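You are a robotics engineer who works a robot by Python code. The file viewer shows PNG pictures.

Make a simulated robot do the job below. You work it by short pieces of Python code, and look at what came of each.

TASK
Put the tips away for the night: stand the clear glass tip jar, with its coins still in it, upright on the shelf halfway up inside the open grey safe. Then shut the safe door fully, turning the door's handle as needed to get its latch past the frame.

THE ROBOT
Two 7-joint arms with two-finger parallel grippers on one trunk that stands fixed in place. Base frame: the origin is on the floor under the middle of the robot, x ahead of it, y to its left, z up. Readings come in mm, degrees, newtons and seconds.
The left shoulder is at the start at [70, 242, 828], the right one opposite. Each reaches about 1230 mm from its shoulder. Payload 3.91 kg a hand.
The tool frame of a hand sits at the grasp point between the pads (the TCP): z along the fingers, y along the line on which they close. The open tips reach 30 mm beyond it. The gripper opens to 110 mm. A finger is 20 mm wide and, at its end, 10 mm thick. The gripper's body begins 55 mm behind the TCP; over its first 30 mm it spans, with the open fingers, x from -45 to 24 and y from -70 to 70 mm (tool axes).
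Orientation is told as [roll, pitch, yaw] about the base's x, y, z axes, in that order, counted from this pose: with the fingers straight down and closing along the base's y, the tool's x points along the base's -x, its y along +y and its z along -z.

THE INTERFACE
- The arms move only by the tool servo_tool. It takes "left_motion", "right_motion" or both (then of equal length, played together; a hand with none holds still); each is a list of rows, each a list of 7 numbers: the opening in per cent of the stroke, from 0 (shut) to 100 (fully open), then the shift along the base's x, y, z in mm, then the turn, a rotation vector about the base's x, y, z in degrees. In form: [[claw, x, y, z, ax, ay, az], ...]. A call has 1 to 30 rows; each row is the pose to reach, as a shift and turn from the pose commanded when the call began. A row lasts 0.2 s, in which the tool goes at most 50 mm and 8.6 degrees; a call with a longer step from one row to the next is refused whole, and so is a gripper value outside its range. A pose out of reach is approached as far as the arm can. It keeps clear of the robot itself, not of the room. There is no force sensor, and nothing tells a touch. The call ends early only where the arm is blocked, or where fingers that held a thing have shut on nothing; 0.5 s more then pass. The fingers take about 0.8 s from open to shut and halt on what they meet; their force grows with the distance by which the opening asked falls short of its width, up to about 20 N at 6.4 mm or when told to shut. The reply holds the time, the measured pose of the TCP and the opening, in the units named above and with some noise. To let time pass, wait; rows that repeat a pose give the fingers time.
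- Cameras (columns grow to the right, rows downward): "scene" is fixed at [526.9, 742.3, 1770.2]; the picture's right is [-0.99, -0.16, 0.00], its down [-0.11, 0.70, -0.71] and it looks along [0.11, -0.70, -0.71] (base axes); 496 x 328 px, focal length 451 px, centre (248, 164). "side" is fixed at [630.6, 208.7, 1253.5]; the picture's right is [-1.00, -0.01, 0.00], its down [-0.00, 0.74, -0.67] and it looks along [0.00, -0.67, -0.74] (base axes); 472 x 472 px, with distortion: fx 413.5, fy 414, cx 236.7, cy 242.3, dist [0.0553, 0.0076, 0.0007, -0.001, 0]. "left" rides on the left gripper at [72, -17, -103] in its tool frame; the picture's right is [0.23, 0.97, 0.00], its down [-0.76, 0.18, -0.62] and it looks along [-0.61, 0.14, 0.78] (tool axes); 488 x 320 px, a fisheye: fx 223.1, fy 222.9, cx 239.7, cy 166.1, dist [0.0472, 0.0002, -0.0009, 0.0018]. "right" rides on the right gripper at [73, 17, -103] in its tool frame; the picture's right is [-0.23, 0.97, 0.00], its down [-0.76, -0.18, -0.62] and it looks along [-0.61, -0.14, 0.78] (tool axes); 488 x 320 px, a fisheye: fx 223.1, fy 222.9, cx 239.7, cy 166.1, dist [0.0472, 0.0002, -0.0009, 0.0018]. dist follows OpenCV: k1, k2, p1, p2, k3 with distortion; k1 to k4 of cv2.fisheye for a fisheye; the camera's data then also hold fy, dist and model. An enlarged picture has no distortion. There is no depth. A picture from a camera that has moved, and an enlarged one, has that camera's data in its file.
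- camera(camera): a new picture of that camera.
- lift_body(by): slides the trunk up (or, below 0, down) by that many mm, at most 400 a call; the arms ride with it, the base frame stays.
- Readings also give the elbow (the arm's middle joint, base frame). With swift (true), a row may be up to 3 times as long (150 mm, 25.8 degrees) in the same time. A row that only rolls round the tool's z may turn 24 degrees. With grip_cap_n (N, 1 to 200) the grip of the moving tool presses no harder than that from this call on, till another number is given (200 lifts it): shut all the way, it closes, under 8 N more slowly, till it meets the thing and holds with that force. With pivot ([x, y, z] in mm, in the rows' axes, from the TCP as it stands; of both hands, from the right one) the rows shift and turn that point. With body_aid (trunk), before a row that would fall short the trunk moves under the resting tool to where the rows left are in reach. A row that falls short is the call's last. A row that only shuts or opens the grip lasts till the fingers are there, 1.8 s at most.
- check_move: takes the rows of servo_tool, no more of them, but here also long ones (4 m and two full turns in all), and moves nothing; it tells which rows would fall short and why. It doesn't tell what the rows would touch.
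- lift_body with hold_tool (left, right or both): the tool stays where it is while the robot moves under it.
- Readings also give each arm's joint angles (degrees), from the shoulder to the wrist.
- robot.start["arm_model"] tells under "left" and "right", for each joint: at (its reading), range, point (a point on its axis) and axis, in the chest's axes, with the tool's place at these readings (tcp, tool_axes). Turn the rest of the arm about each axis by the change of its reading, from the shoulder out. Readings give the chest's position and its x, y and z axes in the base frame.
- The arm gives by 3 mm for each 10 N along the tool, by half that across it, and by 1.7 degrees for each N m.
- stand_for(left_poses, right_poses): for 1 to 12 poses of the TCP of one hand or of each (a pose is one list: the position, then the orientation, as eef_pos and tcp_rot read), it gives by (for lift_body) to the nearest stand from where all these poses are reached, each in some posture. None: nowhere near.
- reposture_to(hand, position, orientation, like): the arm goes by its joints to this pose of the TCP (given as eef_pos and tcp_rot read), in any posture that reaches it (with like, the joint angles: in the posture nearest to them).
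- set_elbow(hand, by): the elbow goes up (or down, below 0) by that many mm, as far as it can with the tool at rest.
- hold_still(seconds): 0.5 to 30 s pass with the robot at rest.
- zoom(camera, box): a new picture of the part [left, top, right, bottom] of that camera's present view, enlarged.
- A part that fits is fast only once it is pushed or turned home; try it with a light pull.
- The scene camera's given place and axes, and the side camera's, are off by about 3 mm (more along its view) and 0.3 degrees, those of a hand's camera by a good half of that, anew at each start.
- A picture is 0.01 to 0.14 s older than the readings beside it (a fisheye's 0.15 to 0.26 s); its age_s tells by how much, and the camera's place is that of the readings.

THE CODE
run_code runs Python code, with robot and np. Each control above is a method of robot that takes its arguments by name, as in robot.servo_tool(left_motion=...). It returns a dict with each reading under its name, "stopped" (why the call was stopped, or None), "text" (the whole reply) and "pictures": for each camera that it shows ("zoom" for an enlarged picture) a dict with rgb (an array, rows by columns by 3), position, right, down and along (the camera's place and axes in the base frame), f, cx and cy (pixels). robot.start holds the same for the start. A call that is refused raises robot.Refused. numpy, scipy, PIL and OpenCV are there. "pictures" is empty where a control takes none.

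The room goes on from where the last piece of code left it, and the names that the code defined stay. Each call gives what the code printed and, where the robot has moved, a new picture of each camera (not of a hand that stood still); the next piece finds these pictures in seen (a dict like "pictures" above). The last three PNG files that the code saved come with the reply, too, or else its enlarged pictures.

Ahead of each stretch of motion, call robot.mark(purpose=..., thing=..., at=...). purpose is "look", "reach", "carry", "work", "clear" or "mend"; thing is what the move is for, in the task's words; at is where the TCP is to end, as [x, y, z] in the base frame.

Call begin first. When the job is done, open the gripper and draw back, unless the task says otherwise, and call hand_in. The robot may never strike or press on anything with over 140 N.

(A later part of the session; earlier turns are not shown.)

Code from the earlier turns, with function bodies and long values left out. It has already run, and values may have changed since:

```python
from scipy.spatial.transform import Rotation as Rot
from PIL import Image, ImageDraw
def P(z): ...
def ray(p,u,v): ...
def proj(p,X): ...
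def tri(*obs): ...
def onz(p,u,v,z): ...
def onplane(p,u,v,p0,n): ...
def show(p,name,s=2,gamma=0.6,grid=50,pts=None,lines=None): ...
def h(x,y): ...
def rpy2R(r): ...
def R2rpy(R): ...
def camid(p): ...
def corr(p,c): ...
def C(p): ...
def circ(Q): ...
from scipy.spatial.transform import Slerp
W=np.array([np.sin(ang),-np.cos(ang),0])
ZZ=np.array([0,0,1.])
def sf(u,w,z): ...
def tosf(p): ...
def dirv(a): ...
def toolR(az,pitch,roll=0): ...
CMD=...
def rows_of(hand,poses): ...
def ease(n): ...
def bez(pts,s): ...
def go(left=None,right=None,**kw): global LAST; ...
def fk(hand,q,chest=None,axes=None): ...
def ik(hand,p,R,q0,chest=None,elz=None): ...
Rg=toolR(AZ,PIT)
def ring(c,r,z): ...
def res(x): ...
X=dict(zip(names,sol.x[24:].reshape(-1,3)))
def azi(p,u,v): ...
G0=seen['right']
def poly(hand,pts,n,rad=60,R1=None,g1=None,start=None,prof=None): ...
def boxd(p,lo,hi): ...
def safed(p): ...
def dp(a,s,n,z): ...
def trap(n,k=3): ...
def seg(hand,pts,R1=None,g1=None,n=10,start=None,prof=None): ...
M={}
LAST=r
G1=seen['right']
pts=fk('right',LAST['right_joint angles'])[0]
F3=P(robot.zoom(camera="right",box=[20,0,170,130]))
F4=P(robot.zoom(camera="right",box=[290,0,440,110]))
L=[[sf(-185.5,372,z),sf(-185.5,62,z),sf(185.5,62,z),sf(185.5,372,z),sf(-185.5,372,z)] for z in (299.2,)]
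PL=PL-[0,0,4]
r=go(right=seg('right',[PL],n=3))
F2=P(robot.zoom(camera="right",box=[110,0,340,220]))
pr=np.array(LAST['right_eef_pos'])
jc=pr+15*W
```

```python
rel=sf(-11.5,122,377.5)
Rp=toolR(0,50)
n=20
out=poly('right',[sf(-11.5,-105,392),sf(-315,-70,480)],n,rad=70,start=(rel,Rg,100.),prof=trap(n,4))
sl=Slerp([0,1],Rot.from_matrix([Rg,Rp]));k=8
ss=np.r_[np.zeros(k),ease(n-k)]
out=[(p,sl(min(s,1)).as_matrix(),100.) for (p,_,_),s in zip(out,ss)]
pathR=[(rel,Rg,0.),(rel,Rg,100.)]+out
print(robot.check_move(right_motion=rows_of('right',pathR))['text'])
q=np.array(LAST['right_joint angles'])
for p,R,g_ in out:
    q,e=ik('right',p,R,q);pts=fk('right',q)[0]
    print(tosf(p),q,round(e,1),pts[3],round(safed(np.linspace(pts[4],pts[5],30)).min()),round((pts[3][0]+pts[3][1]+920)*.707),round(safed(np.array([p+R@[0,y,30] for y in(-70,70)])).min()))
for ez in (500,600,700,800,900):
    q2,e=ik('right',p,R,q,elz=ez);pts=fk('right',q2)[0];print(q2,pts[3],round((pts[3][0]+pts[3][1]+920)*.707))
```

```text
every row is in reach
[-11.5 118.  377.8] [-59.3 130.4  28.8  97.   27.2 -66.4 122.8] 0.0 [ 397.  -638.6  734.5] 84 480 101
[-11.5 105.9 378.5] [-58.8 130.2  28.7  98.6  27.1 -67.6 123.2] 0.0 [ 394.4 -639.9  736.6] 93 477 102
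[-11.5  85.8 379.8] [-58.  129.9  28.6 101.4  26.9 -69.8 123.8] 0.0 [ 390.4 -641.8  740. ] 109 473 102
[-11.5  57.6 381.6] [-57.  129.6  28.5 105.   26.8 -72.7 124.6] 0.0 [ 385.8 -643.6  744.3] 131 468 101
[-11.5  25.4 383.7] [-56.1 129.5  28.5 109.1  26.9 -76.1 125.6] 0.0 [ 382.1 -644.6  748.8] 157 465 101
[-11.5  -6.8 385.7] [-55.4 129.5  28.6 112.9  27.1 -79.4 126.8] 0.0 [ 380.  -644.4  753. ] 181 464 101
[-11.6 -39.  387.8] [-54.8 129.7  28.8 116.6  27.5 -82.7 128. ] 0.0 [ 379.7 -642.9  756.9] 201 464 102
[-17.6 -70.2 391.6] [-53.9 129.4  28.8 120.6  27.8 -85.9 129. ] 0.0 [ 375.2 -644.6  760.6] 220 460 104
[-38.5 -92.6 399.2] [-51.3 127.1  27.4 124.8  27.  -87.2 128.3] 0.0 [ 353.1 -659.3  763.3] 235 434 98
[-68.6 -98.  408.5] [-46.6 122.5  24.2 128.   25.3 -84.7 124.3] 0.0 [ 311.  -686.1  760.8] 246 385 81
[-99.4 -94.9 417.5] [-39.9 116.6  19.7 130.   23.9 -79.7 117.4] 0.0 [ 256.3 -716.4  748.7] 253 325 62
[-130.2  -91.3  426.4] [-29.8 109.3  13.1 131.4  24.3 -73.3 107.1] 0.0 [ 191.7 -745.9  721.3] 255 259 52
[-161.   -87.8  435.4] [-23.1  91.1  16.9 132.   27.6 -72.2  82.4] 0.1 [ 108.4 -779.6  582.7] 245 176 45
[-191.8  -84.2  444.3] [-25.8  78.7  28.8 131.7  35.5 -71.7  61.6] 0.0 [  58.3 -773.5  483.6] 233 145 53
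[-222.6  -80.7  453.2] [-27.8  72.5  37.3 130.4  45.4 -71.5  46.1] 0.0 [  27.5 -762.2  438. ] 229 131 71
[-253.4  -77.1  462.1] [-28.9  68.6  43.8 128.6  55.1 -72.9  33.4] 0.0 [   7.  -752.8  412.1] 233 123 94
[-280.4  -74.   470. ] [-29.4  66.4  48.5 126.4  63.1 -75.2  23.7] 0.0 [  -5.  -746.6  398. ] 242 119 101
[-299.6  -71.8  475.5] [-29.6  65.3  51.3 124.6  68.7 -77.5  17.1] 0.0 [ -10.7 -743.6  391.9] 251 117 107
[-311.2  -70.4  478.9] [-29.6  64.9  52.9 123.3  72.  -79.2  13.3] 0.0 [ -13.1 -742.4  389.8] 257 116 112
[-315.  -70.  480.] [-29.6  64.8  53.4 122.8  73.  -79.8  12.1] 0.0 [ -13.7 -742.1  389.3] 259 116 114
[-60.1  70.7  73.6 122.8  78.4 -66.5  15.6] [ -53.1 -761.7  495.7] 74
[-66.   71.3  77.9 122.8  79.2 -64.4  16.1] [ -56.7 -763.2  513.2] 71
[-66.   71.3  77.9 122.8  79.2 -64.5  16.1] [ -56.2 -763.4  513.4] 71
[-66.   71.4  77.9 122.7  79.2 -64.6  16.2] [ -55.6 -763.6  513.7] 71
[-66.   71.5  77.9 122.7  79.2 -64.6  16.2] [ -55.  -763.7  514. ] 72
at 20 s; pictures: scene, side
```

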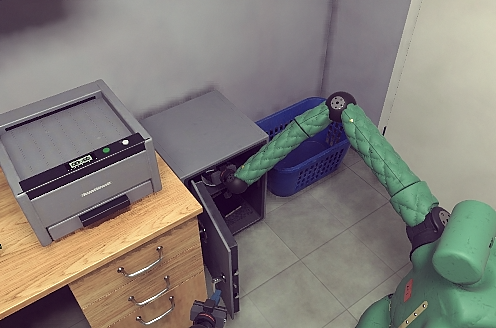

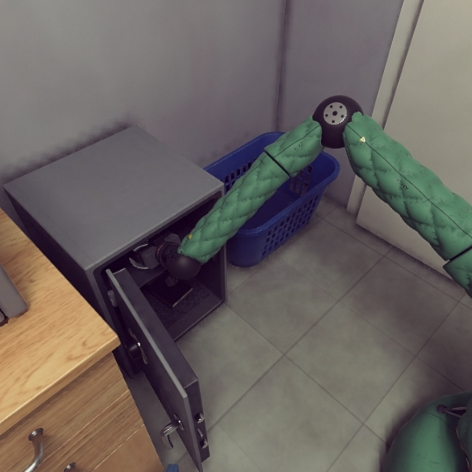

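```python
n=18
out=poly('right',[sf(-11.5,-105,388),sf(-100,-90,670)],n,rad=70,start=(rel,Rg,100.),prof=trap(n,4))
pathR=[(rel,Rg,0.),(rel,Rg,100.)]+out
print(robot.check_move(right_motion=rows_of('right',pathR))['text'])
q=np.array(LAST['right_joint angles'])
for p,R,g_ in out:
    q,e=ik('right',p,R,q);pts=fk('right',q)[0]
    print(tosf(p),q,round(e,1),pts[3],round(safed(np.linspace(pts[4],pts[5],30)).min()),round((pts[3][0]+pts[3][1]+920)*.707),round(safed(np.array([p+R@[0,y,30] for y in(-70,70)])).min()))
for ez in (500,700,900):
    q2,e=ik('right',p,R,q,elz=ez);pts=fk('right',q2)[0];print(q2,pts[3],round((pts[3][0]+pts[3][1]+920)*.707))
H=sf(174.3,-6.2,0)
def todoor(p,a): d=np.array(p)-H;return np.array([d@dirv(a),d@dirv(a-90),d[2]])
d=M['plate f out'][0]-M['plate h out'][0];A0=np.degrees(np.arctan2(d[1],d[0]));print(A0)
for k,v in M.items(): print(k,todoor(v[0],A0))
for k in('latch','bolt1','ditf','dmtf'): print(k,todoor(X[k],A0))
for a in (170,225):
  for ez in (150,300,450,600):
    q2,e=ik('left',dp(a,294,40,215),toolR(a+90,0),np.array(LAST['left_joint angles']),elz=ez);print(a,q2,round(e,1),fk('left',q2)[0][3])
```

```text
every row is in reach
[-11.5 117.6 377.7] [-59.3 130.4  28.8  97.   27.2 -66.4 122.9] 0.0 [ 397.  -638.6  734.5] 84 480 101
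[-11.5 104.3 378.3] [-58.8 130.2  28.7  98.9  27.  -67.8 123.3] 0.0 [ 394.1 -640.1  736.8] 95 477 101
[-11.5  82.1 379.3] [-57.9 129.9  28.6 101.8  26.9 -70.2 123.9] 0.0 [ 390.  -642.   740.2] 112 472 102
[-11.5  51.1 380.8] [-57.  129.6  28.5 105.8  26.8 -73.4 124.9] 0.0 [ 385.4 -643.8  744.7] 137 468 101
[-11.5  15.7 382.4] [-56.  129.5  28.5 110.2  26.9 -77.1 126.1] 0.0 [ 382.1 -644.4  749.3] 165 465 102
[-11.5 -19.7 384.1] [-55.4 129.6  28.7 114.4  27.1 -80.7 127.4] 0.0 [ 380.8 -643.6  753.4] 189 465 101
[-12.  -55.  387.3] [-54.8 129.9  29.  118.4  27.7 -84.4 128.8] 0.0 [ 380.5 -641.8  758. ] 210 466 104
[-16.5 -85.8 403.1] [-52.8 129.6  29.2 122.4  28.8 -87.5 128.9] 0.0 [ 372.5 -643.6  767.2] 231 459 112
[ -25.8 -100.4  433.4] [-49.1 128.1  29.1 125.3  30.4 -88.7 126.9] 0.0 [ 351.6 -652.4  780.2] 249 438 113
[ -36.4 -100.8  467.2] [-44.8 126.2  28.7 126.6  31.9 -88.5 123.6] 0.0 [ 325.3 -664.   790.7] 261 411 100
[-47. -99. 501.] [-40.4 124.2  28.4 127.4  33.6 -88.1 119.9] 0.0 [ 298.8 -675.2  798.4] 270 384 79
[-57.6 -97.2 534.8] [-36.1 122.4  28.2 127.9  35.4 -87.8 116. ] 0.0 [ 273.1 -685.3  803.5] 279 359 69
[-68.2 -95.4 568.6] [-31.9 120.7  28.1 128.1  37.3 -87.5 112. ] 0.0 [ 248.7 -694.2  806.5] 286 335 68
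[-78.8 -93.6 602.4] [-27.8 119.1  28.2 128.   39.4 -87.4 107.9] 0.0 [ 226.2 -701.9  807.8] 296 314 77
[-88.1 -92.  632. ] [-24.4 117.9  28.4 127.6  41.3 -87.3 104.4] 0.0 [ 208.2 -707.6  808. ] 307 297 95
[-94.7 -90.9 653.1] [-22.1 117.2  28.6 127.2  42.7 -87.3 101.8] 0.0 [ 196.4 -711.   807.9] 317 287 110
[-98.7 -90.2 665.8] [-20.8 116.8  28.7 126.9  43.5 -87.3 100.3] 0.0 [ 189.8 -712.8  807.9] 323 281 121
[-100.  -90.  670.] [-20.3 116.6  28.8 126.8  43.8 -87.3  99.8] 0.0 [ 187.6 -713.3  807.9] 325 279 124
[ -66.   105.    83.4  126.9   34.  -100.2   83.8] [ 229.3 -751.7  644.4] 281
[-42.5 107.5  56.6 126.8  38.  -95.9  89.9] [ 212.2 -744.9  705.1] 274
[-12.2 127.6  14.9 126.8  47.9 -78.3 108.6] [ 173.3 -660.5  898.6] 306
124.9766582398455
neck end [294.   39.2 275.2]
rose [294.2  -1.1 274.1]
lever end [295.7  35.2 169.8]
hinge [  0.    0.  440.6]
plate h out [ -3.4  -7.6 516.5]
plate h in [ -1.7 -16.  518.3]
dial [ 84.9  19.8 306.8]
plate f out [351.2  -7.6 517. ]
plate f in [351.3 -15.5 517. ]
latch [348.7 -29.3 270.9]
bolt1 [347.4 -35.1 354. ]
ditf [332.  -48.6 507. ]
dmtf [332.2 -18.6 506.8]
170 [ 36.   10.4 -57.4  89.6 113.8 -43.8 -73.9] 0.0 [399.7 310.5 148.5]
170 [  57.3   17.2  -86.6   89.6  160.7  -27.4 -103.5] 0.2 [512.6 369.  288.2]
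170 [  58.9   17.3  -88.5   89.7  164.   -26.9 -105.7] 2.4 [519.6 369.8 299.8]
170 [  59.4   17.3  -88.9   89.8  164.   -26.7 -105.4] 4.7 [521.7 370.1 303.6]
225 [ 26.5 -23.  -54.4  68.4 -40.7 -18.3  48.5] 0.6 [304.1   4.6 148. ]
225 [ 57.4 -14.6 -94.3  68.3 -38.7 -41.6 100.3] 0.3 [499.3  72.1 294.1]
225 [  76.7  -20.2 -119.1   68.3  -25.6  -52.9  124.3] 0.3 [546.5  28.1 441.7]
225 [  82.1  -23.  -125.9   68.7  -21.1  -55.2  131.2] 2.3 [545.9   6.3 484.7]
at 20 s; pictures: scene, side
```

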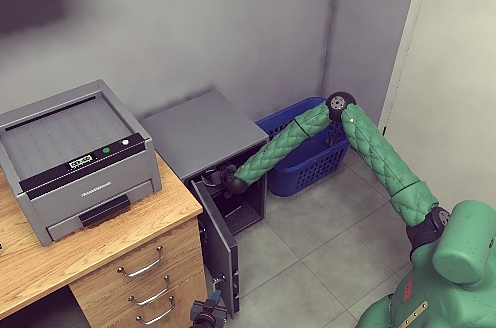

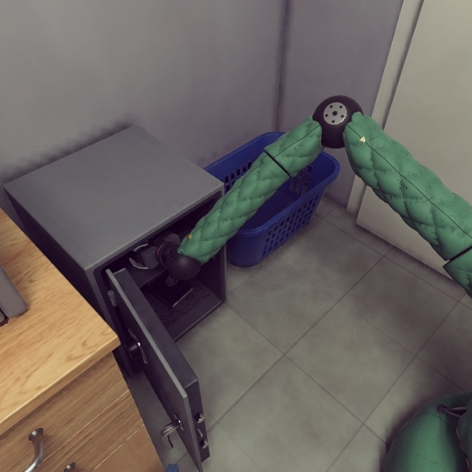

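```python
PK=sf(-130,-95,660)
n=19
out=poly('right',[sf(-11.5,-108,388),PK],n,rad=70,start=(rel,Rg,100.),prof=trap(n,5))
pathR=[(rel,Rg,0.),(rel,Rg,100.)]+out
robot.mark(purpose="clear",thing="clear glass tip jar",at=[float(a) for a in PK])
r=go(right=pathR)
J1=P(robot.zoom(camera="side",box=[100,190,240,330]));J2=P(robot.zoom(camera="scene",box=[185,140,275,230]))
show(C(J1),'a.png',gamma=.5,lines=[ring(sf(-11,135,0),49.3,300)]);show(C(J2),'b.png',gamma=.5)
```

```text
t: 24.4
left_eef_pos: [753.7, 11.6, 388.2]
left_tcp_rot: [-0.3, -69.8, -94.9]
left_grip_width: 0.1
left_joint angles: [48.7, 34.2, -45.4, 103.0, 109.1, -61.5, -49.2]
left_elbow: [434.5, 525.9, 287.1]
right_eef_pos: [656.6, -524.7, 662.1]
right_tcp_rot: [0.6, -70.1, -45.4]
right_grip_width: 109.8
right_joint angles: [-14.2, 112.8, 24.6, 130.3, 42.2, -88.7, 97.9]
right_elbow: [156.3, -737.0, 779.5]
right joints allow a turn about the tool's z of: [80.0, -290.0]
trunk travel left (down, up): [-18.0, 922.0]
chest position: [4.4, -1.5, 572.5]
chest axes: [[1.0, 0.0, -0.0074], [0.0, 1.0, 0.0019], [0.0074, -0.0019, 1.0]]
right err [-0.8  0.8  2.1] [ 0.1 -0.2  0.1]
at 24 s; pictures: scene, right, side, a.png, b.png
```

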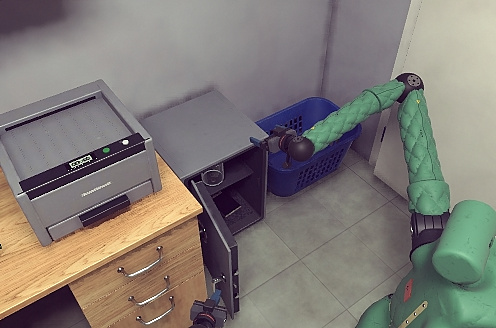

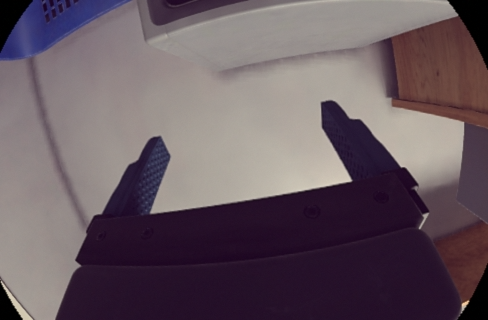

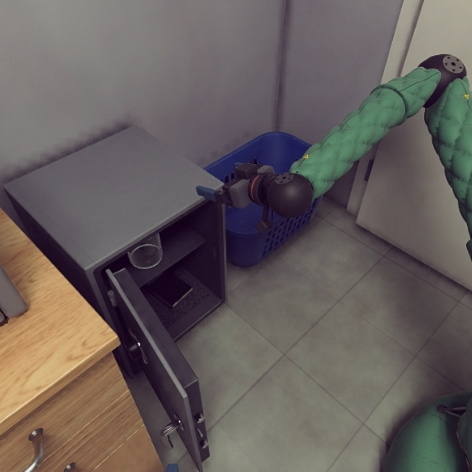

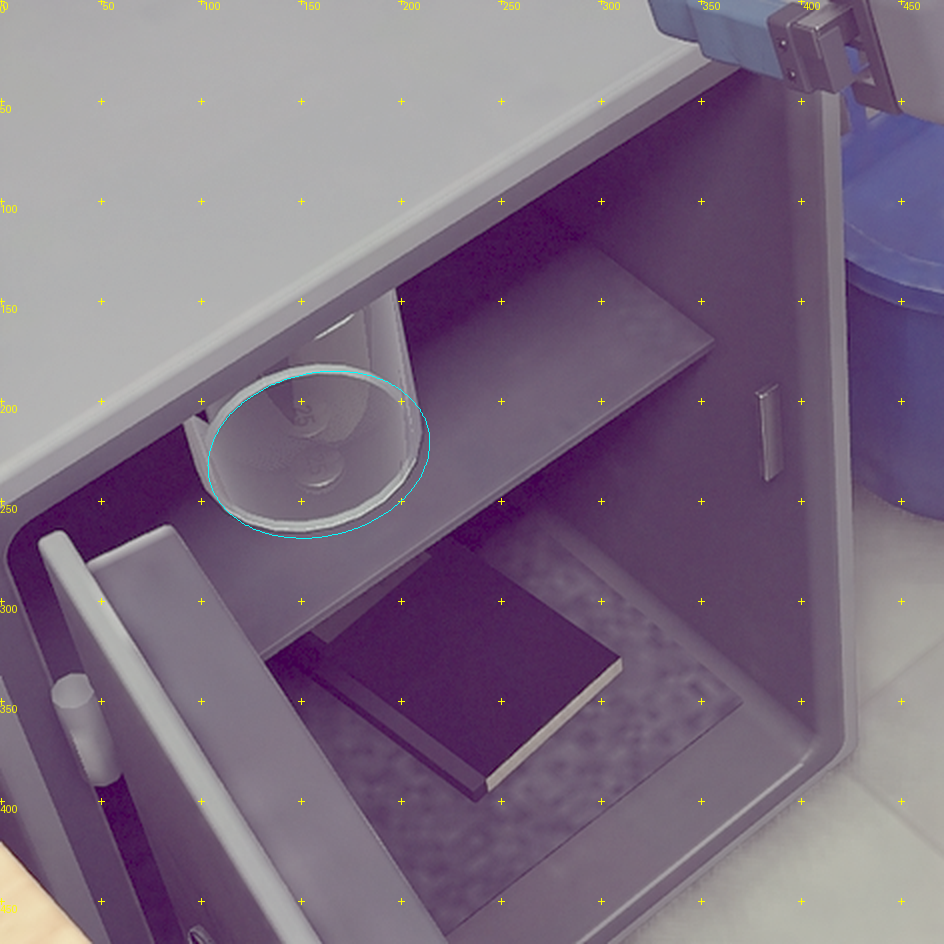

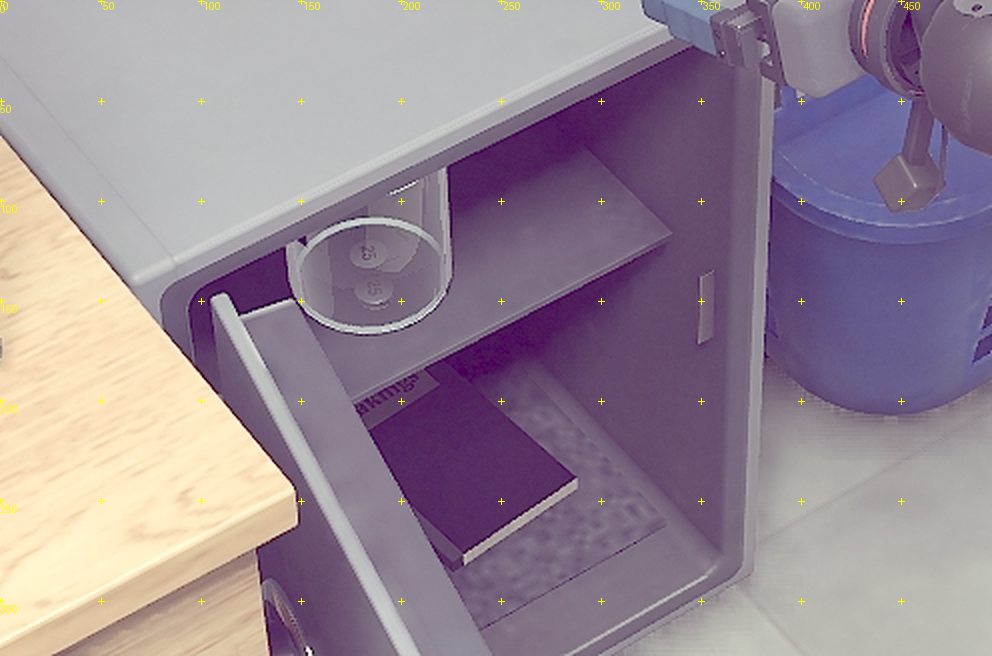

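```python
CMD['left'][0]=np.array([753.6,11.8,388.2])
def pushpose(a,th,extra=0,z=355):
    de=np.radians(th-(a+90-360))
    tip=dp(a,324,-7.6+10*abs(np.sin(de))+extra,z)
    return (tip-31.6*dirv(th),toolR(th,20),0.)
c0=pushpose(125,-95,3)
app=seg('left',[pushpose(125,-95,22)[0],c0[0]],c0[1],0,6)
arc=[pushpose(125+s*73,-95+23*s,3*(1-min(1,s*20))) for s in trap(24,7)]
print(robot.check_move(left_motion=rows_of('left',app+arc))['text'])
q=np.array(LAST['left_joint angles'])
for p,R,g_ in app+arc:
    q,e=ik('left',p,R,q);pts=fk('left',q)[0];print(p,todoor(p+R@[-10,-10,30],125),q,round(e,1),pts[3])
```

```text
every row is in reach
[755.7   2.  383.9] [392.1  39.9 383. ] [ 48.8  32.8 -46.2 101.4 108.5 -61.3 -49.6] 0.0 [438.3 514.6 282.3]
[759.9 -21.7 373.7] [370.3  29.8 372.8] [ 49.1  30.7 -47.5 100.1 107.  -60.4 -49.6] 0.0 [446.4 497.3 277.2]
[762.1 -47.1 363.3] [348.1  17.  362.4] [ 49.3  28.7 -48.8  98.9 105.5 -59.3 -49.4] 0.0 [453.8 479.1 272. ]
[760.3 -64.6 357.1] [334.8   5.5 356.2] [ 49.3  27.4 -49.7  98.5 104.3 -58.5 -48.9] 0.0 [457.7 468.  268.4]
[756.5 -72.3 355.1] [330.7  -2.  354.3] [ 49.2  27.  -50.1  98.8 103.6 -57.9 -48.4] 0.0 [458.4 464.4 266.7]
[754.6 -74.  355. ] [330.4  -4.6 354.1] [ 49.2  27.  -50.2  99.  103.5 -57.8 -48.2] 0.0 [458.2 464.1 266.3]
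[752.9 -75.2 355. ] [330.4  -6.6 354.1] [ 49.1  27.  -50.3  99.3 103.2 -57.5 -47.9] 0.0 [457.8 464.2 266. ]
[747.8 -78.6 355. ] [330.3 -12.7 354.1] [ 49.   27.  -50.6 100.1 102.5 -56.9 -47. ] 0.0 [456.8 464.6 265. ]
[739.5 -84.6 355. ] [330.  -22.8 354.1] [ 48.8  27.1 -51.  101.3 101.3 -55.8 -45.5] 0.0 [455.4 464.9 263.4]
[728.9 -92.8 355. ] [329.  -35.9 354.1] [ 48.5  27.1 -51.7 102.9  99.5 -54.4 -43.4] 0.0 [453.9 464.7 261.4]
[ 716.6 -103.2  355. ] [327.1 -51.7 354.1] [ 48.3  27.  -52.5 104.6  97.2 -52.8 -40.7] 0.0 [452.7 463.5 259.1]
[ 702.2 -116.8  355. ] [323.8 -70.9 354.1] [ 48.   26.7 -53.5 106.6  94.  -51.  -37.2] 0.0 [452.2 460.4 256.2]
[ 686.2 -133.9  355. ] [318.4 -93.4 354.1] [ 47.8  26.  -54.7 108.5  89.9 -49.2 -32.9] 0.0 [452.6 454.2 252.6]
[ 670.4 -153.4  355. ] [ 310.8 -117.   354.1] [ 47.6  24.9 -55.9 110.3  85.  -47.6 -28.1] 0.0 [454.  444.2 248. ]
[ 656.1 -174.1  355. ] [ 301.4 -140.1  354.1] [ 47.3  23.4 -57.  111.6  79.7 -46.7 -23.1] 0.0 [455.8 430.8 242.2]
[ 643.5 -195.8  355. ] [ 290.3 -162.4  354.1] [ 46.9  21.6 -57.9 112.5  74.2 -46.3 -18.3] 0.0 [457.5 413.9 235.3]
[ 632.5 -218.3  355. ] [ 277.6 -183.8  354.1] [ 46.4  19.4 -58.6 113.   68.8 -46.4 -13.9] 0.0 [458.8 393.9 227.4]
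[ 623.2 -241.7  355. ] [ 263.2 -204.2  354.1] [ 45.9  16.9 -59.2 113.   63.6 -46.9  -9.9] 0.0 [459.4 371.3 219.2]
[ 615.8 -265.6  355. ] [ 247.3 -223.5  354.1] [ 45.3  14.3 -59.6 112.7  58.7 -47.6  -6.4] 0.0 [459.4 346.9 211.4]
[ 610.2 -290.   355. ] [ 230.  -241.5  354.1] [ 44.7  11.6 -60.1 111.9  54.2 -48.3  -3.5] 0.0 [458.7 321.2 204.5]
[ 606.4 -314.7  355. ] [ 211.4 -258.2  354.1] [ 44.3   8.8 -60.5 110.7  50.1 -49.   -1. ] 0.0 [457.7 294.8 198.9]
[ 604.6 -339.6  355. ] [ 191.6 -273.4  354.1] [ 43.9   6.  -60.9 109.1  46.3 -49.7   1.1] 0.0 [456.2 268.2 194.9]
[ 604.6 -364.5  355. ] [ 170.6 -287.1  354.1] [ 43.6   3.2 -61.2 107.2  42.9 -50.1   2.9] 0.0 [454.6 241.7 192.5]
[ 606.4 -387.6  355. ] [ 150.3 -298.3  354.1] [ 43.4   0.6 -61.5 105.2  40.  -50.3   4.2] 0.0 [453.  217.5 191.9]
[ 609.1 -406.9  355. ] [ 132.5 -306.7  354.1] [ 43.4  -1.5 -61.7 103.2  37.7 -50.4   5.2] 0.0 [451.7 197.4 192.5]
[ 612.2 -422.6  355. ] [ 117.6 -312.7  354.1] [ 43.4  -3.2 -61.8 101.4  36.  -50.3   5.9] 0.0 [450.6 181.3 193.8]
[ 615.1 -434.6  355. ] [ 105.8 -316.9  354.1] [ 43.4  -4.5 -61.8 100.   34.8 -50.2   6.4] 0.0 [449.8 168.9 195.3]
[ 617.5 -443.2  355. ] [  97.2 -319.6  354.1] [ 43.5  -5.4 -61.8  98.9  34.  -50.1   6.8] 0.0 [449.3 160.3 196.6]
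[ 619.1 -448.3  355. ] [  92.1 -321.1  354.1] [ 43.5  -6.  -61.8  98.3  33.5 -50.    7. ] 0.0 [448.9 155.1 197.5]
[ 619.6 -450.   355. ] [  90.4 -321.6  354.1] [ 43.5  -6.2 -61.8  98.   33.3 -50.    7. ] 0.0 [448.8 153.4 197.8]
at 24 s; pictures: scene, side
```

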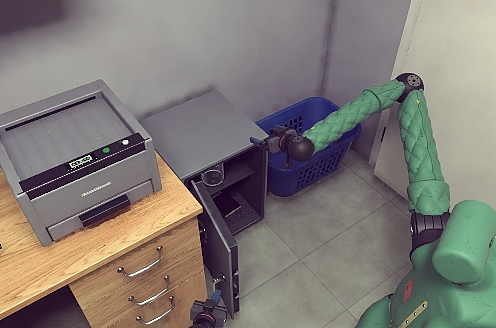

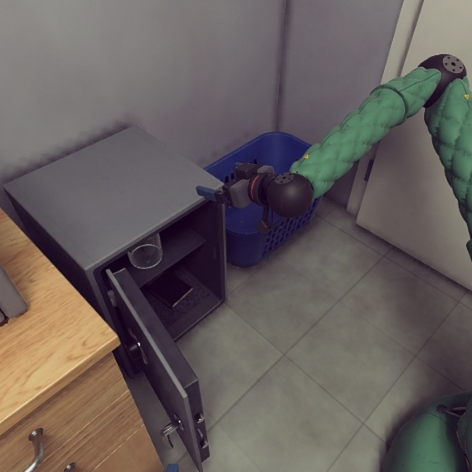

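```python
robot.mark(purpose="work",thing="safe door",at=[float(a) for a in arc[-1][0]])
r=go(left=app+arc)
K1=P(robot.zoom(camera="side",box=[80,180,300,400]));show(C(K1),'a.png',gamma=.5,lines=[[dp(198,-3,-7.6,517),dp(198,351,-7.6,517),dp(198,351,-7.6,32)],[dp(198,294,-7.6,273),dp(198,294,37,273),dp(198,294,37,168)]])
```

```text
t: 30.7
left_eef_pos: [619.0, -450.1, 354.2]
left_tcp_rot: [-1.0, -69.7, -71.3]
left_grip_width: 0.1
left_joint angles: [45.1, -5.2, -62.9, 99.1, 33.8, -49.8, 9.1]
left_elbow: [458.1, 161.6, 208.4]
right_eef_pos: [656.4, -524.4, 661.7]
right_tcp_rot: [0.4, -70.1, -45.5]
right_grip_width: 109.8
right_joint angles: [-14.4, 113.2, 24.7, 130.4, 42.3, -88.9, 98.1]
right_elbow: [156.4, -736.5, 785.4]
left joints allow a turn about the tool's z of: [270.0, -30.0]
trunk travel left (down, up): [-18.0, 922.0]
chest position: [2.3, -3.4, 573.4]
chest axes: [[1.0, 0.0001, -0.0071], [0.0, 1.0, 0.0052], [0.0071, -0.0052, 1.0]]
left err [-0.6 -0.1 -0.8] [ 0.2  0.4 -0.2]
at 31 s; pictures: scene, left, side, a.png
```

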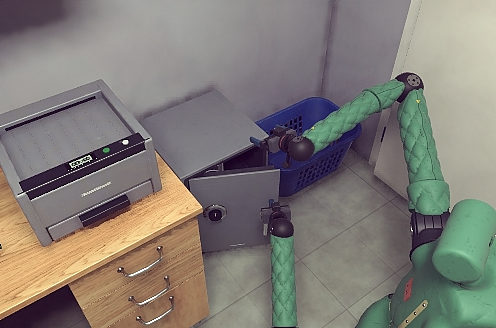

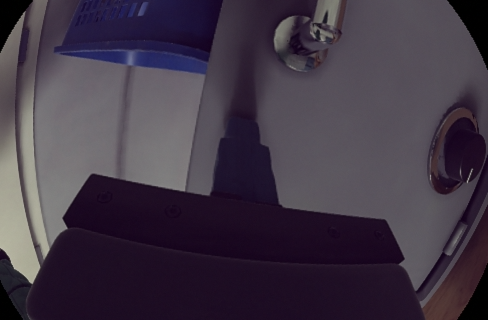

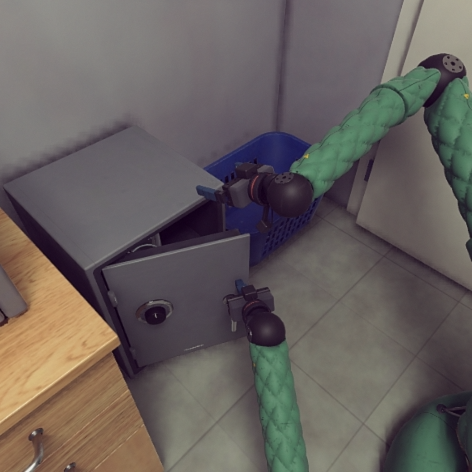

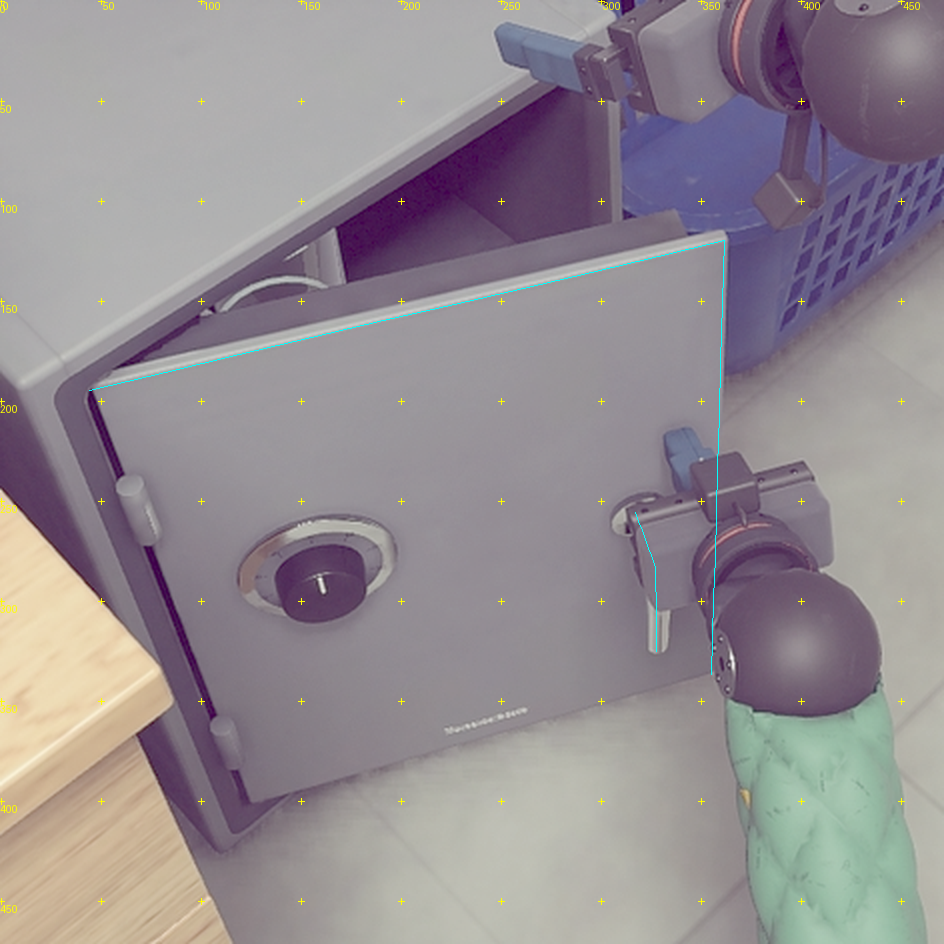

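```python
K2=P(robot.zoom(camera="left",box=[255,0,365,90]))
def vring(a,s,n,z,r): return np.array([dp(a,s+r*np.cos(t),n,z+r*np.sin(t)) for t in np.linspace(0,2*np.pi,30)])
show(K2,'a.png',gamma=.5,lines=[vring(198,294,-3.6,273,20),[dp(198,294,-7.6,273),dp(198,294,37,273),dp(198,294,37,200)]])
K3=P(robot.zoom(camera="side",box=[205,275,275,345]));show(C(K3),'b.png',gamma=.5)
print(todoor(LAST['left_eef_pos'],198))
```

```text
[324.6  24.  354.2]
at 31 s; pictures: a.png, b.png
```

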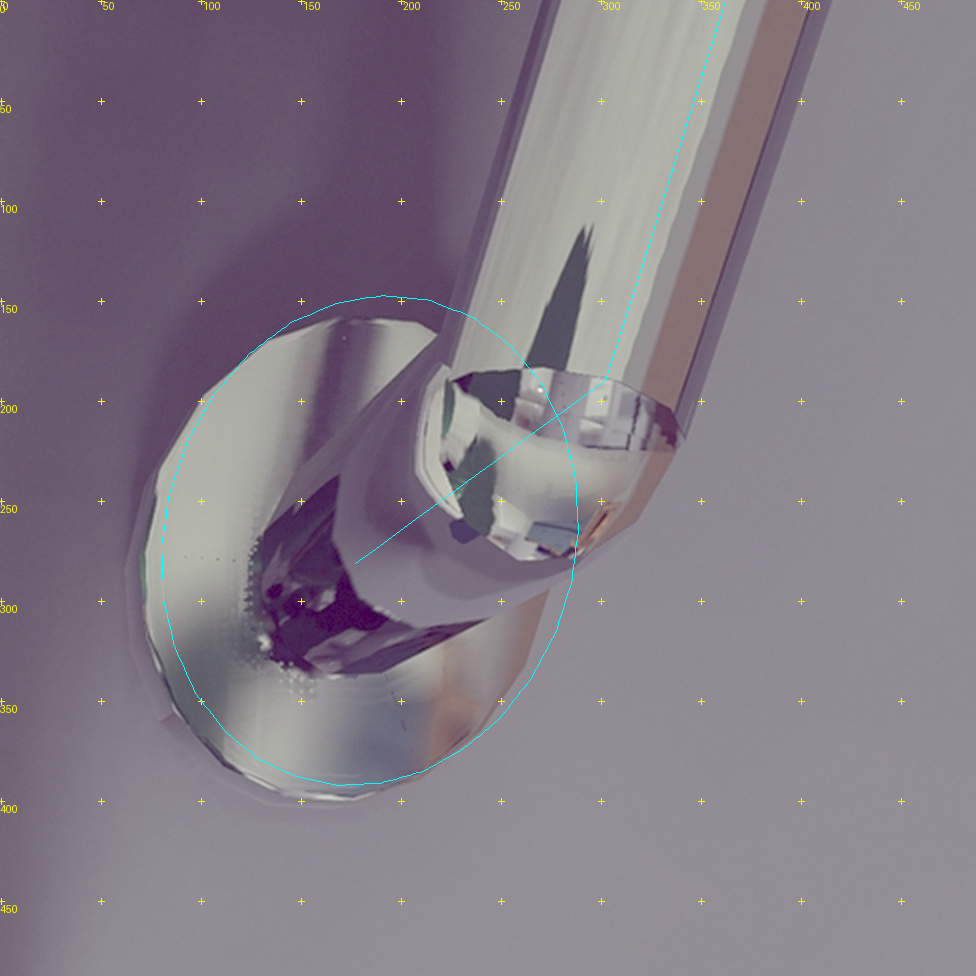

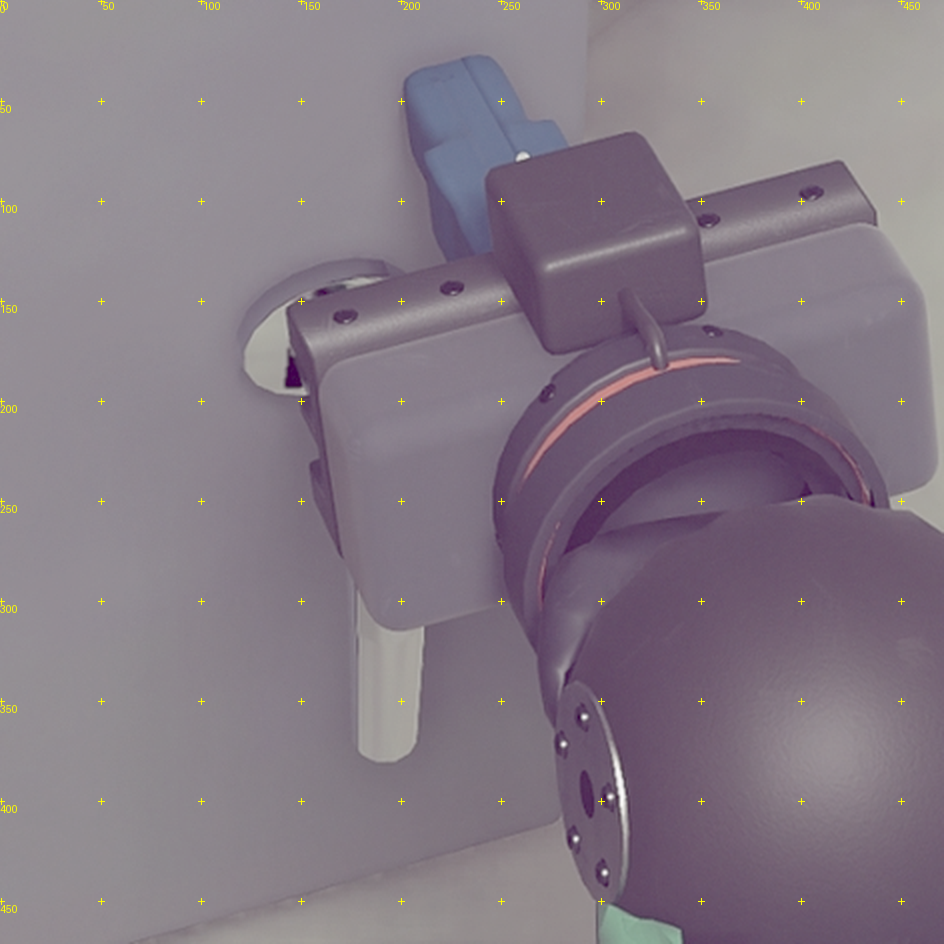

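```python
nn=dirv(108)
print([todoor(onplane(K2,*h(*q),dp(198,0,-3,0),nn),198) for q in((145,570),(372,318),(325,798),(548,600))])
print([todoor(onplane(K2,*h(*q),dp(198,0,35,0),nn),198) for q in((543,0),(831,0),(440,335),(690,430))])
HS,HZ=295.6,275.5
Rh=toolR(-72,20);GP=dp(198,HS,38,212)
path=seg('left',[dp(198,308,90,345),dp(198,HS,90,240),GP],Rh,0,11)
gs=[12,28,42,50]+[50]*7
path=[(p,R,float(g_)) for (p,R,_),g_ in zip(path,gs)]+[(GP,Rh,0.)]
print(robot.check_move(left_motion=rows_of('left',path))['text'])
q=np.array(LAST['left_joint angles'])
for p,R,g_ in path:
    q,e=ik('left',p,R,q);pts=fk('left',q)[0]
print(q,pts[3])
if pts[3][2]>115:
    robot.mark(purpose="reach",thing="the door's handle",at=[float(a) for a in GP])
    r=go(left=path);print(todoor(r['left_eef_pos'],198))
```

```text
[array([314.6,  -3. , 279.7]), array([300. ,  -3. , 255.8]), array([291.9,  -3. , 294.2]), array([276.1,  -3. , 272.9])]
[array([304.8,  35. , 254.1]), array([286.4,  35. , 249.2]), array([305.3,  35. , 272.5]), array([286.2,  35. , 273.3])]
every row is in reach
[ 39.8  -0.7 -67.   91.1  35.9 -35.9   1.7] [423.  202.3 168.5]
t: 34.0
left_eef_pos: [640.1, -427.4, 213.7]
left_tcp_rot: [-0.3, -69.9, -71.8]
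left_grip_width: 16.8
left_joint angles: [39.3, -0.6, -66.5, 92.7, 35.0, -36.9, 2.1]
left_elbow: [425.7, 204.5, 164.8]
right_eef_pos: [656.3, -524.5, 661.8]
right_tcp_rot: [0.4, -70.2, -45.4]
right_grip_width: 109.8
right_joint angles: [-14.4, 113.2, 24.7, 130.4, 42.3, -88.9, 98.1]
right_elbow: [156.4, -736.5, 785.4]
left joints allow a turn about the tool's z of: [280.0, -30.0]
trunk travel left (down, up): [-18.0, 922.0]
chest position: [2.1, -3.3, 573.5]
chest axes: [[1.0, -0.0002, -0.0069], [0.0002, 1.0, 0.005], [0.0069, -0.005, 1.0]]
left err [-2.2  0.5  1.7] [ 0.1  0.1 -0.1]
[297.5  39.1 213.7]
at 34 s; pictures: scene, left, side
```

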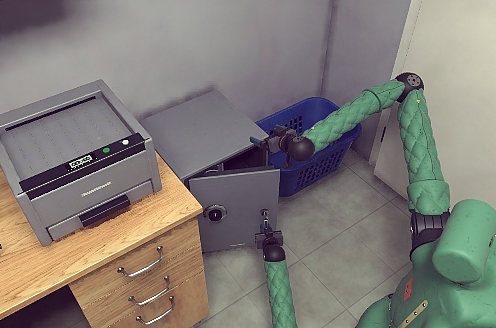

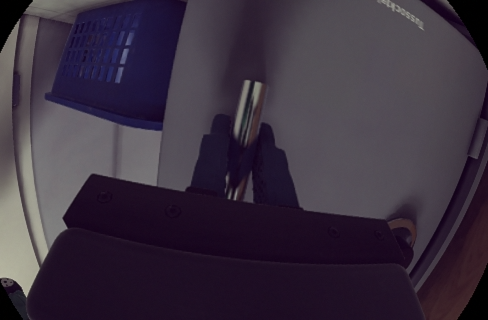

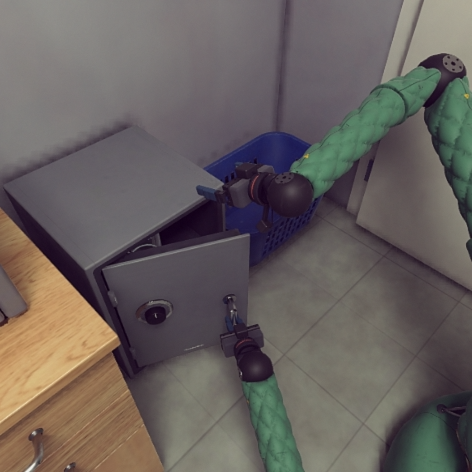

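```python
L1=P(robot.zoom(camera="side",box=[205,280,275,350]))
show(C(L1),'a.png',gamma=.5,lines=[[dp(198,HS,-7.6,HZ),dp(198,HS,35,HZ),dp(198,HS,35,168)]])
L2=P(robot.zoom(camera="left",box=[170,60,320,210]))
show(L2,'b.png',gamma=.5,lines=[[dp(198,HS,35,HZ),dp(198,HS,35,168)],[dp(198,351.5,-7.6,30),dp(198,351.5,-7.6,300)]])
def hpose(a,phi,n=39.1,g=0.,r0=np.array([1.9,-61.8])):
    ax=dirv(a+90);Rt=Rot.from_rotvec(ax*np.radians(phi)).as_matrix()
    c=dp(a,HS,n,HZ)
    return (c+Rt@(r0[0]*dirv(a)+r0[1]*ZZ),Rt@toolR(a+90,20),g)
CMD['left'][0]=hpose(198,0)[0];print(CMD['left'][0])
for sg in (1,-1):
    path=[hpose(198,sg*p) for p in np.linspace(6,60,10)]+[hpose(a,sg*60) for a in np.linspace(201,225.1,9)]
    print(sg,robot.check_move(left_motion=rows_of('left',path))['text'])
    q=np.array(LAST['left_joint angles'])
    for p,R,g_ in path[::3]:
        q,e=ik('left',p,R,q);print(q,fk('left',q)[0][3])
```

```text
[ 640.1 -427.4  213.7]
1 every row is in reach
[ 40.1  -0.5 -67.5  91.5  31.9 -35.9  -0.1] [425.4 204.5 170.6]
[ 41.7   0.1 -69.3  91.5  20.5 -34.8  -5.4] [435.4 209.9 179.1]
[ 42.8   0.6 -70.8  91.4   8.8 -33.5 -10.8] [442.9 213.8 186. ]
[ 43.8   0.9 -71.9  91.4  -3.1 -31.9 -16.3] [448.8 216.8 191.6]
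[ 39.5  -6.2 -68.1  86.5 -14.7 -38.1 -12.8] [416.2 150.3 171.4]
[ 37.3 -13.4 -65.6  79.5 -26.3 -43.1  -7.5] [392.4  85.4 171.5]
[ 37.5 -20.2 -63.9  70.3 -36.8 -47.8  -0.1] [381.   25.  191.2]
-1 every row is in reach
[ 38.8  -1.1 -65.9  91.4  39.3 -36.7   3.4] [416.3 199.4 163.2]
[ 36.4  -2.3 -63.   91.4  49.6 -38.2   8.7] [399.2 189.  150.4]
[ 33.5  -3.8 -59.6  91.3  58.6 -39.8  14.7] [378.6 175.4 136.8]
[ 30.5  -5.7 -56.1  91.2  66.4 -41.3  21.9] [355.8 159.  124.1]
[ 27.7 -12.8 -54.1  86.4  50.7 -37.8  29.6] [327.4  94.5 123.5]
[ 24.8 -20.9 -50.3  79.6  35.4 -34.4  34.8] [295.2  23.7 135. ]
[ 32.  -23.  -56.5  70.7  14.9 -26.1  62.3] [340.9   3.5 173.5]
at 34 s; pictures: scene, side, a.png, b.png
```

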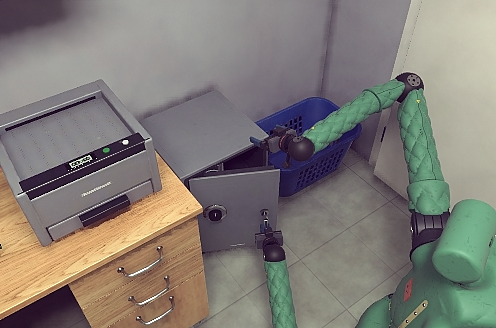

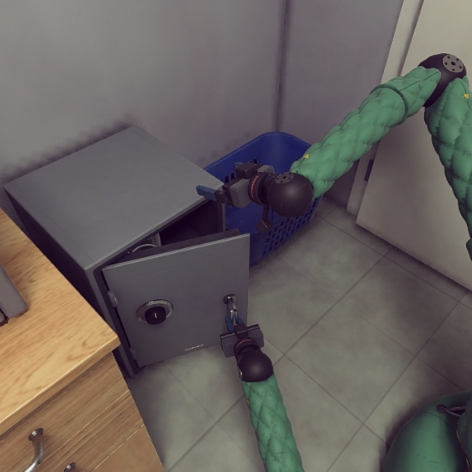

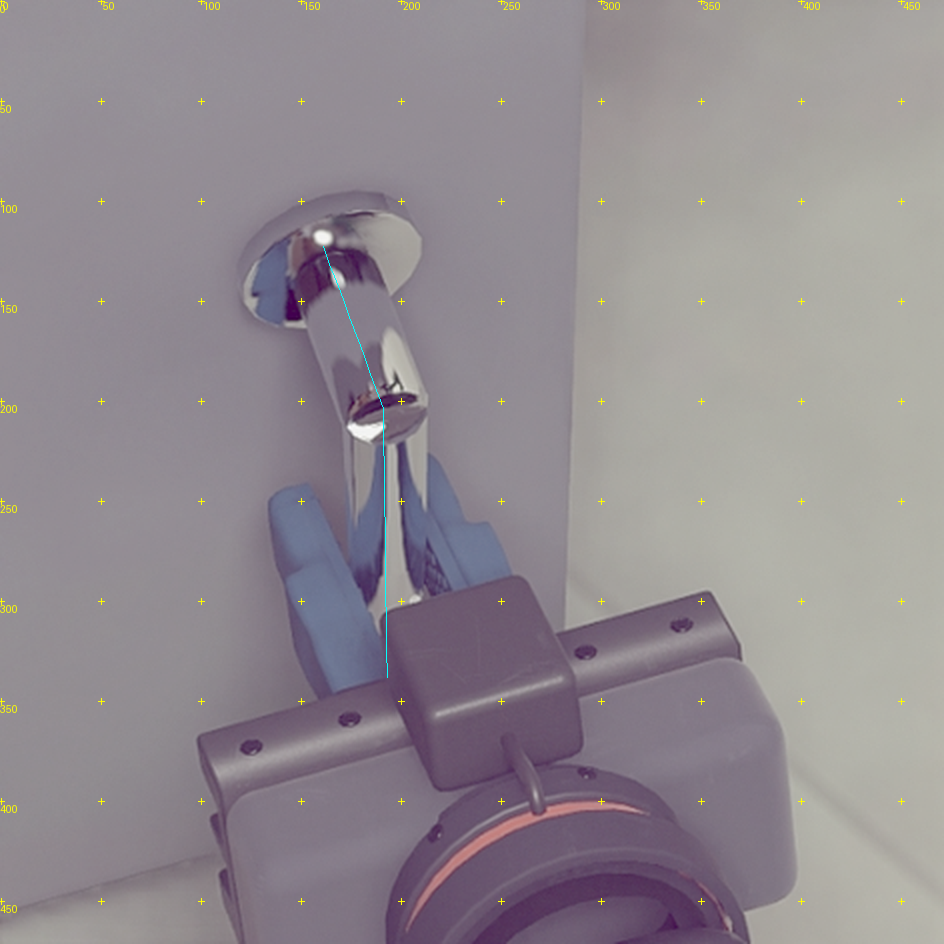

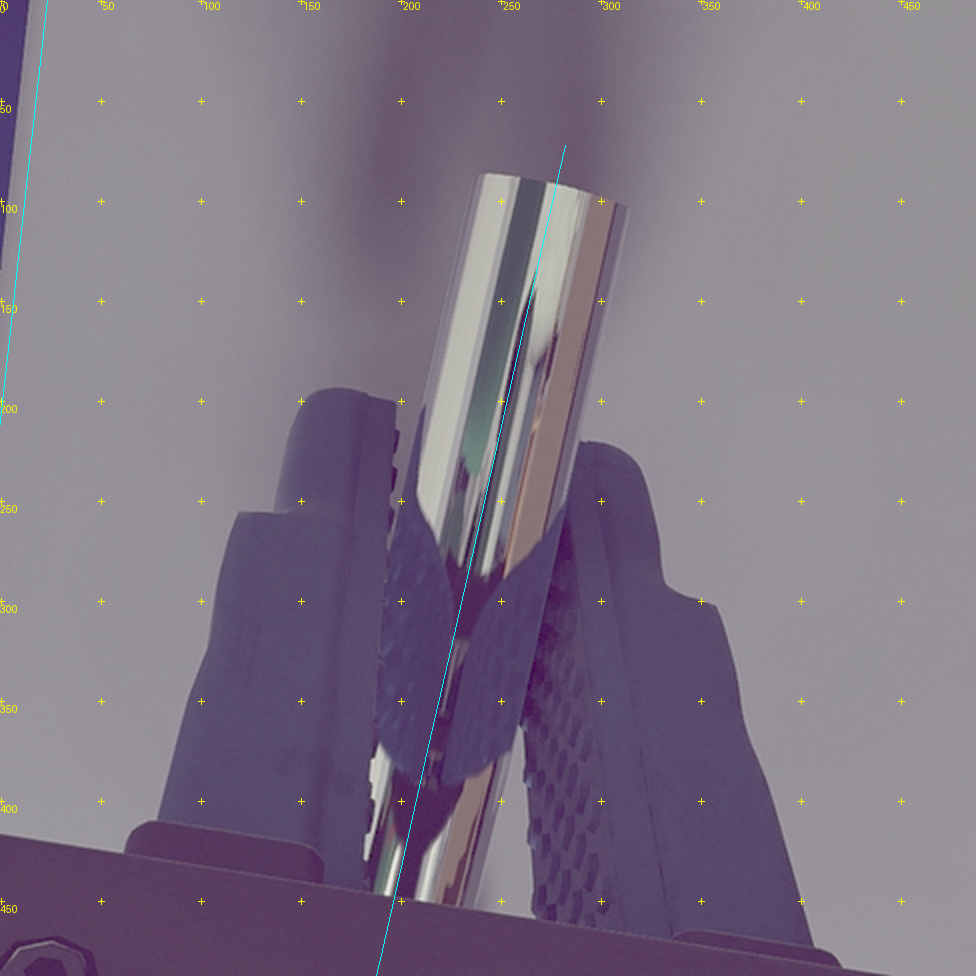

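```python
HS=296.3
def hpose(a,phi,n=39.,g=0.,r0=np.array([0.3,-62.])):
    ax=dirv(a+90);Rt=Rot.from_rotvec(ax*np.radians(phi)).as_matrix()
    c=dp(a,HS,n,HZ)
    return (c+Rt@(r0[0]*dirv(a)+r0[1]*ZZ),Rt@toolR(a+90,20),g)
def lever(a,phi): return [dp(a,HS,-7.6,HZ),dp(a,HS,35,HZ),dp(a,HS-100*np.sin(np.radians(phi)),35,HZ-100*np.cos(np.radians(phi)))]
def state(a):
    t=todoor(LAST['left_eef_pos'],a);y=rpy2R(LAST['left_tcp_rot'])[:,1]
    print('door coords',t,'phi by pos',round(np.degrees(np.arctan2(HS-t[0],HZ-t[2])),1),'r',round(np.hypot(HS-t[0],HZ-t[2]),1),'phi by rot',round(np.degrees(np.arctan2(y[2],-y@dirv(a))),1),'grip',LAST['left_grip_width'])
CMD['left'][0]=hpose(198,0)[0]
robot.mark(purpose="work",thing="the door's handle",at=[float(a) for a in hpose(198,45)[0]])
r=go(left=[hpose(198,7*s) for s in ease(3)]);state(198)
L1=P(robot.zoom(camera="side",box=[205,280,275,350]))
show(C(L1),'a.png',gamma=.5,lines=[lever(198,0),lever(198,7)])
L2=P(robot.zoom(camera="left",box=[170,60,320,210]))
show(L2,'b.png',gamma=.5,lines=[lever(198,0),lever(198,7)])
```

```text
t: 34.8
left_eef_pos: [643.6, -427.5, 212.3]
left_tcp_rot: [16.2, -69.2, -87.6]
left_grip_width: 17.6
left_joint angles: [40.0, -0.3, -67.5, 92.8, 31.7, -36.5, 0.3]
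left_elbow: [428.1, 203.6, 166.6]
right_eef_pos: [656.3, -524.5, 661.8]
right_tcp_rot: [0.4, -70.2, -45.4]
right_grip_width: 109.8
right_joint angles: [-14.5, 113.2, 24.7, 130.3, 42.3, -88.8, 98.1]
right_elbow: [160.5, -733.5, 782.7]
left joints allow a turn about the tool's z of: [260.0, -30.0]
trunk travel left (down, up): [-18.0, 922.0]
chest position: [1.9, -3.3, 573.5]
chest axes: [[1.0, -0.0005, -0.0067], [0.0005, 1.0, 0.005], [0.0067, -0.005, 1.0]]
left err [-4.6 -2.6 -1.6] [-0.4  1.3 -0.4]
door coords [294.2  37.9 212.3] phi by pos 1.9 r 63.2 phi by rot 5.7 grip 17.6
at 35 s; pictures: scene, left, side, a.png, b.png
```

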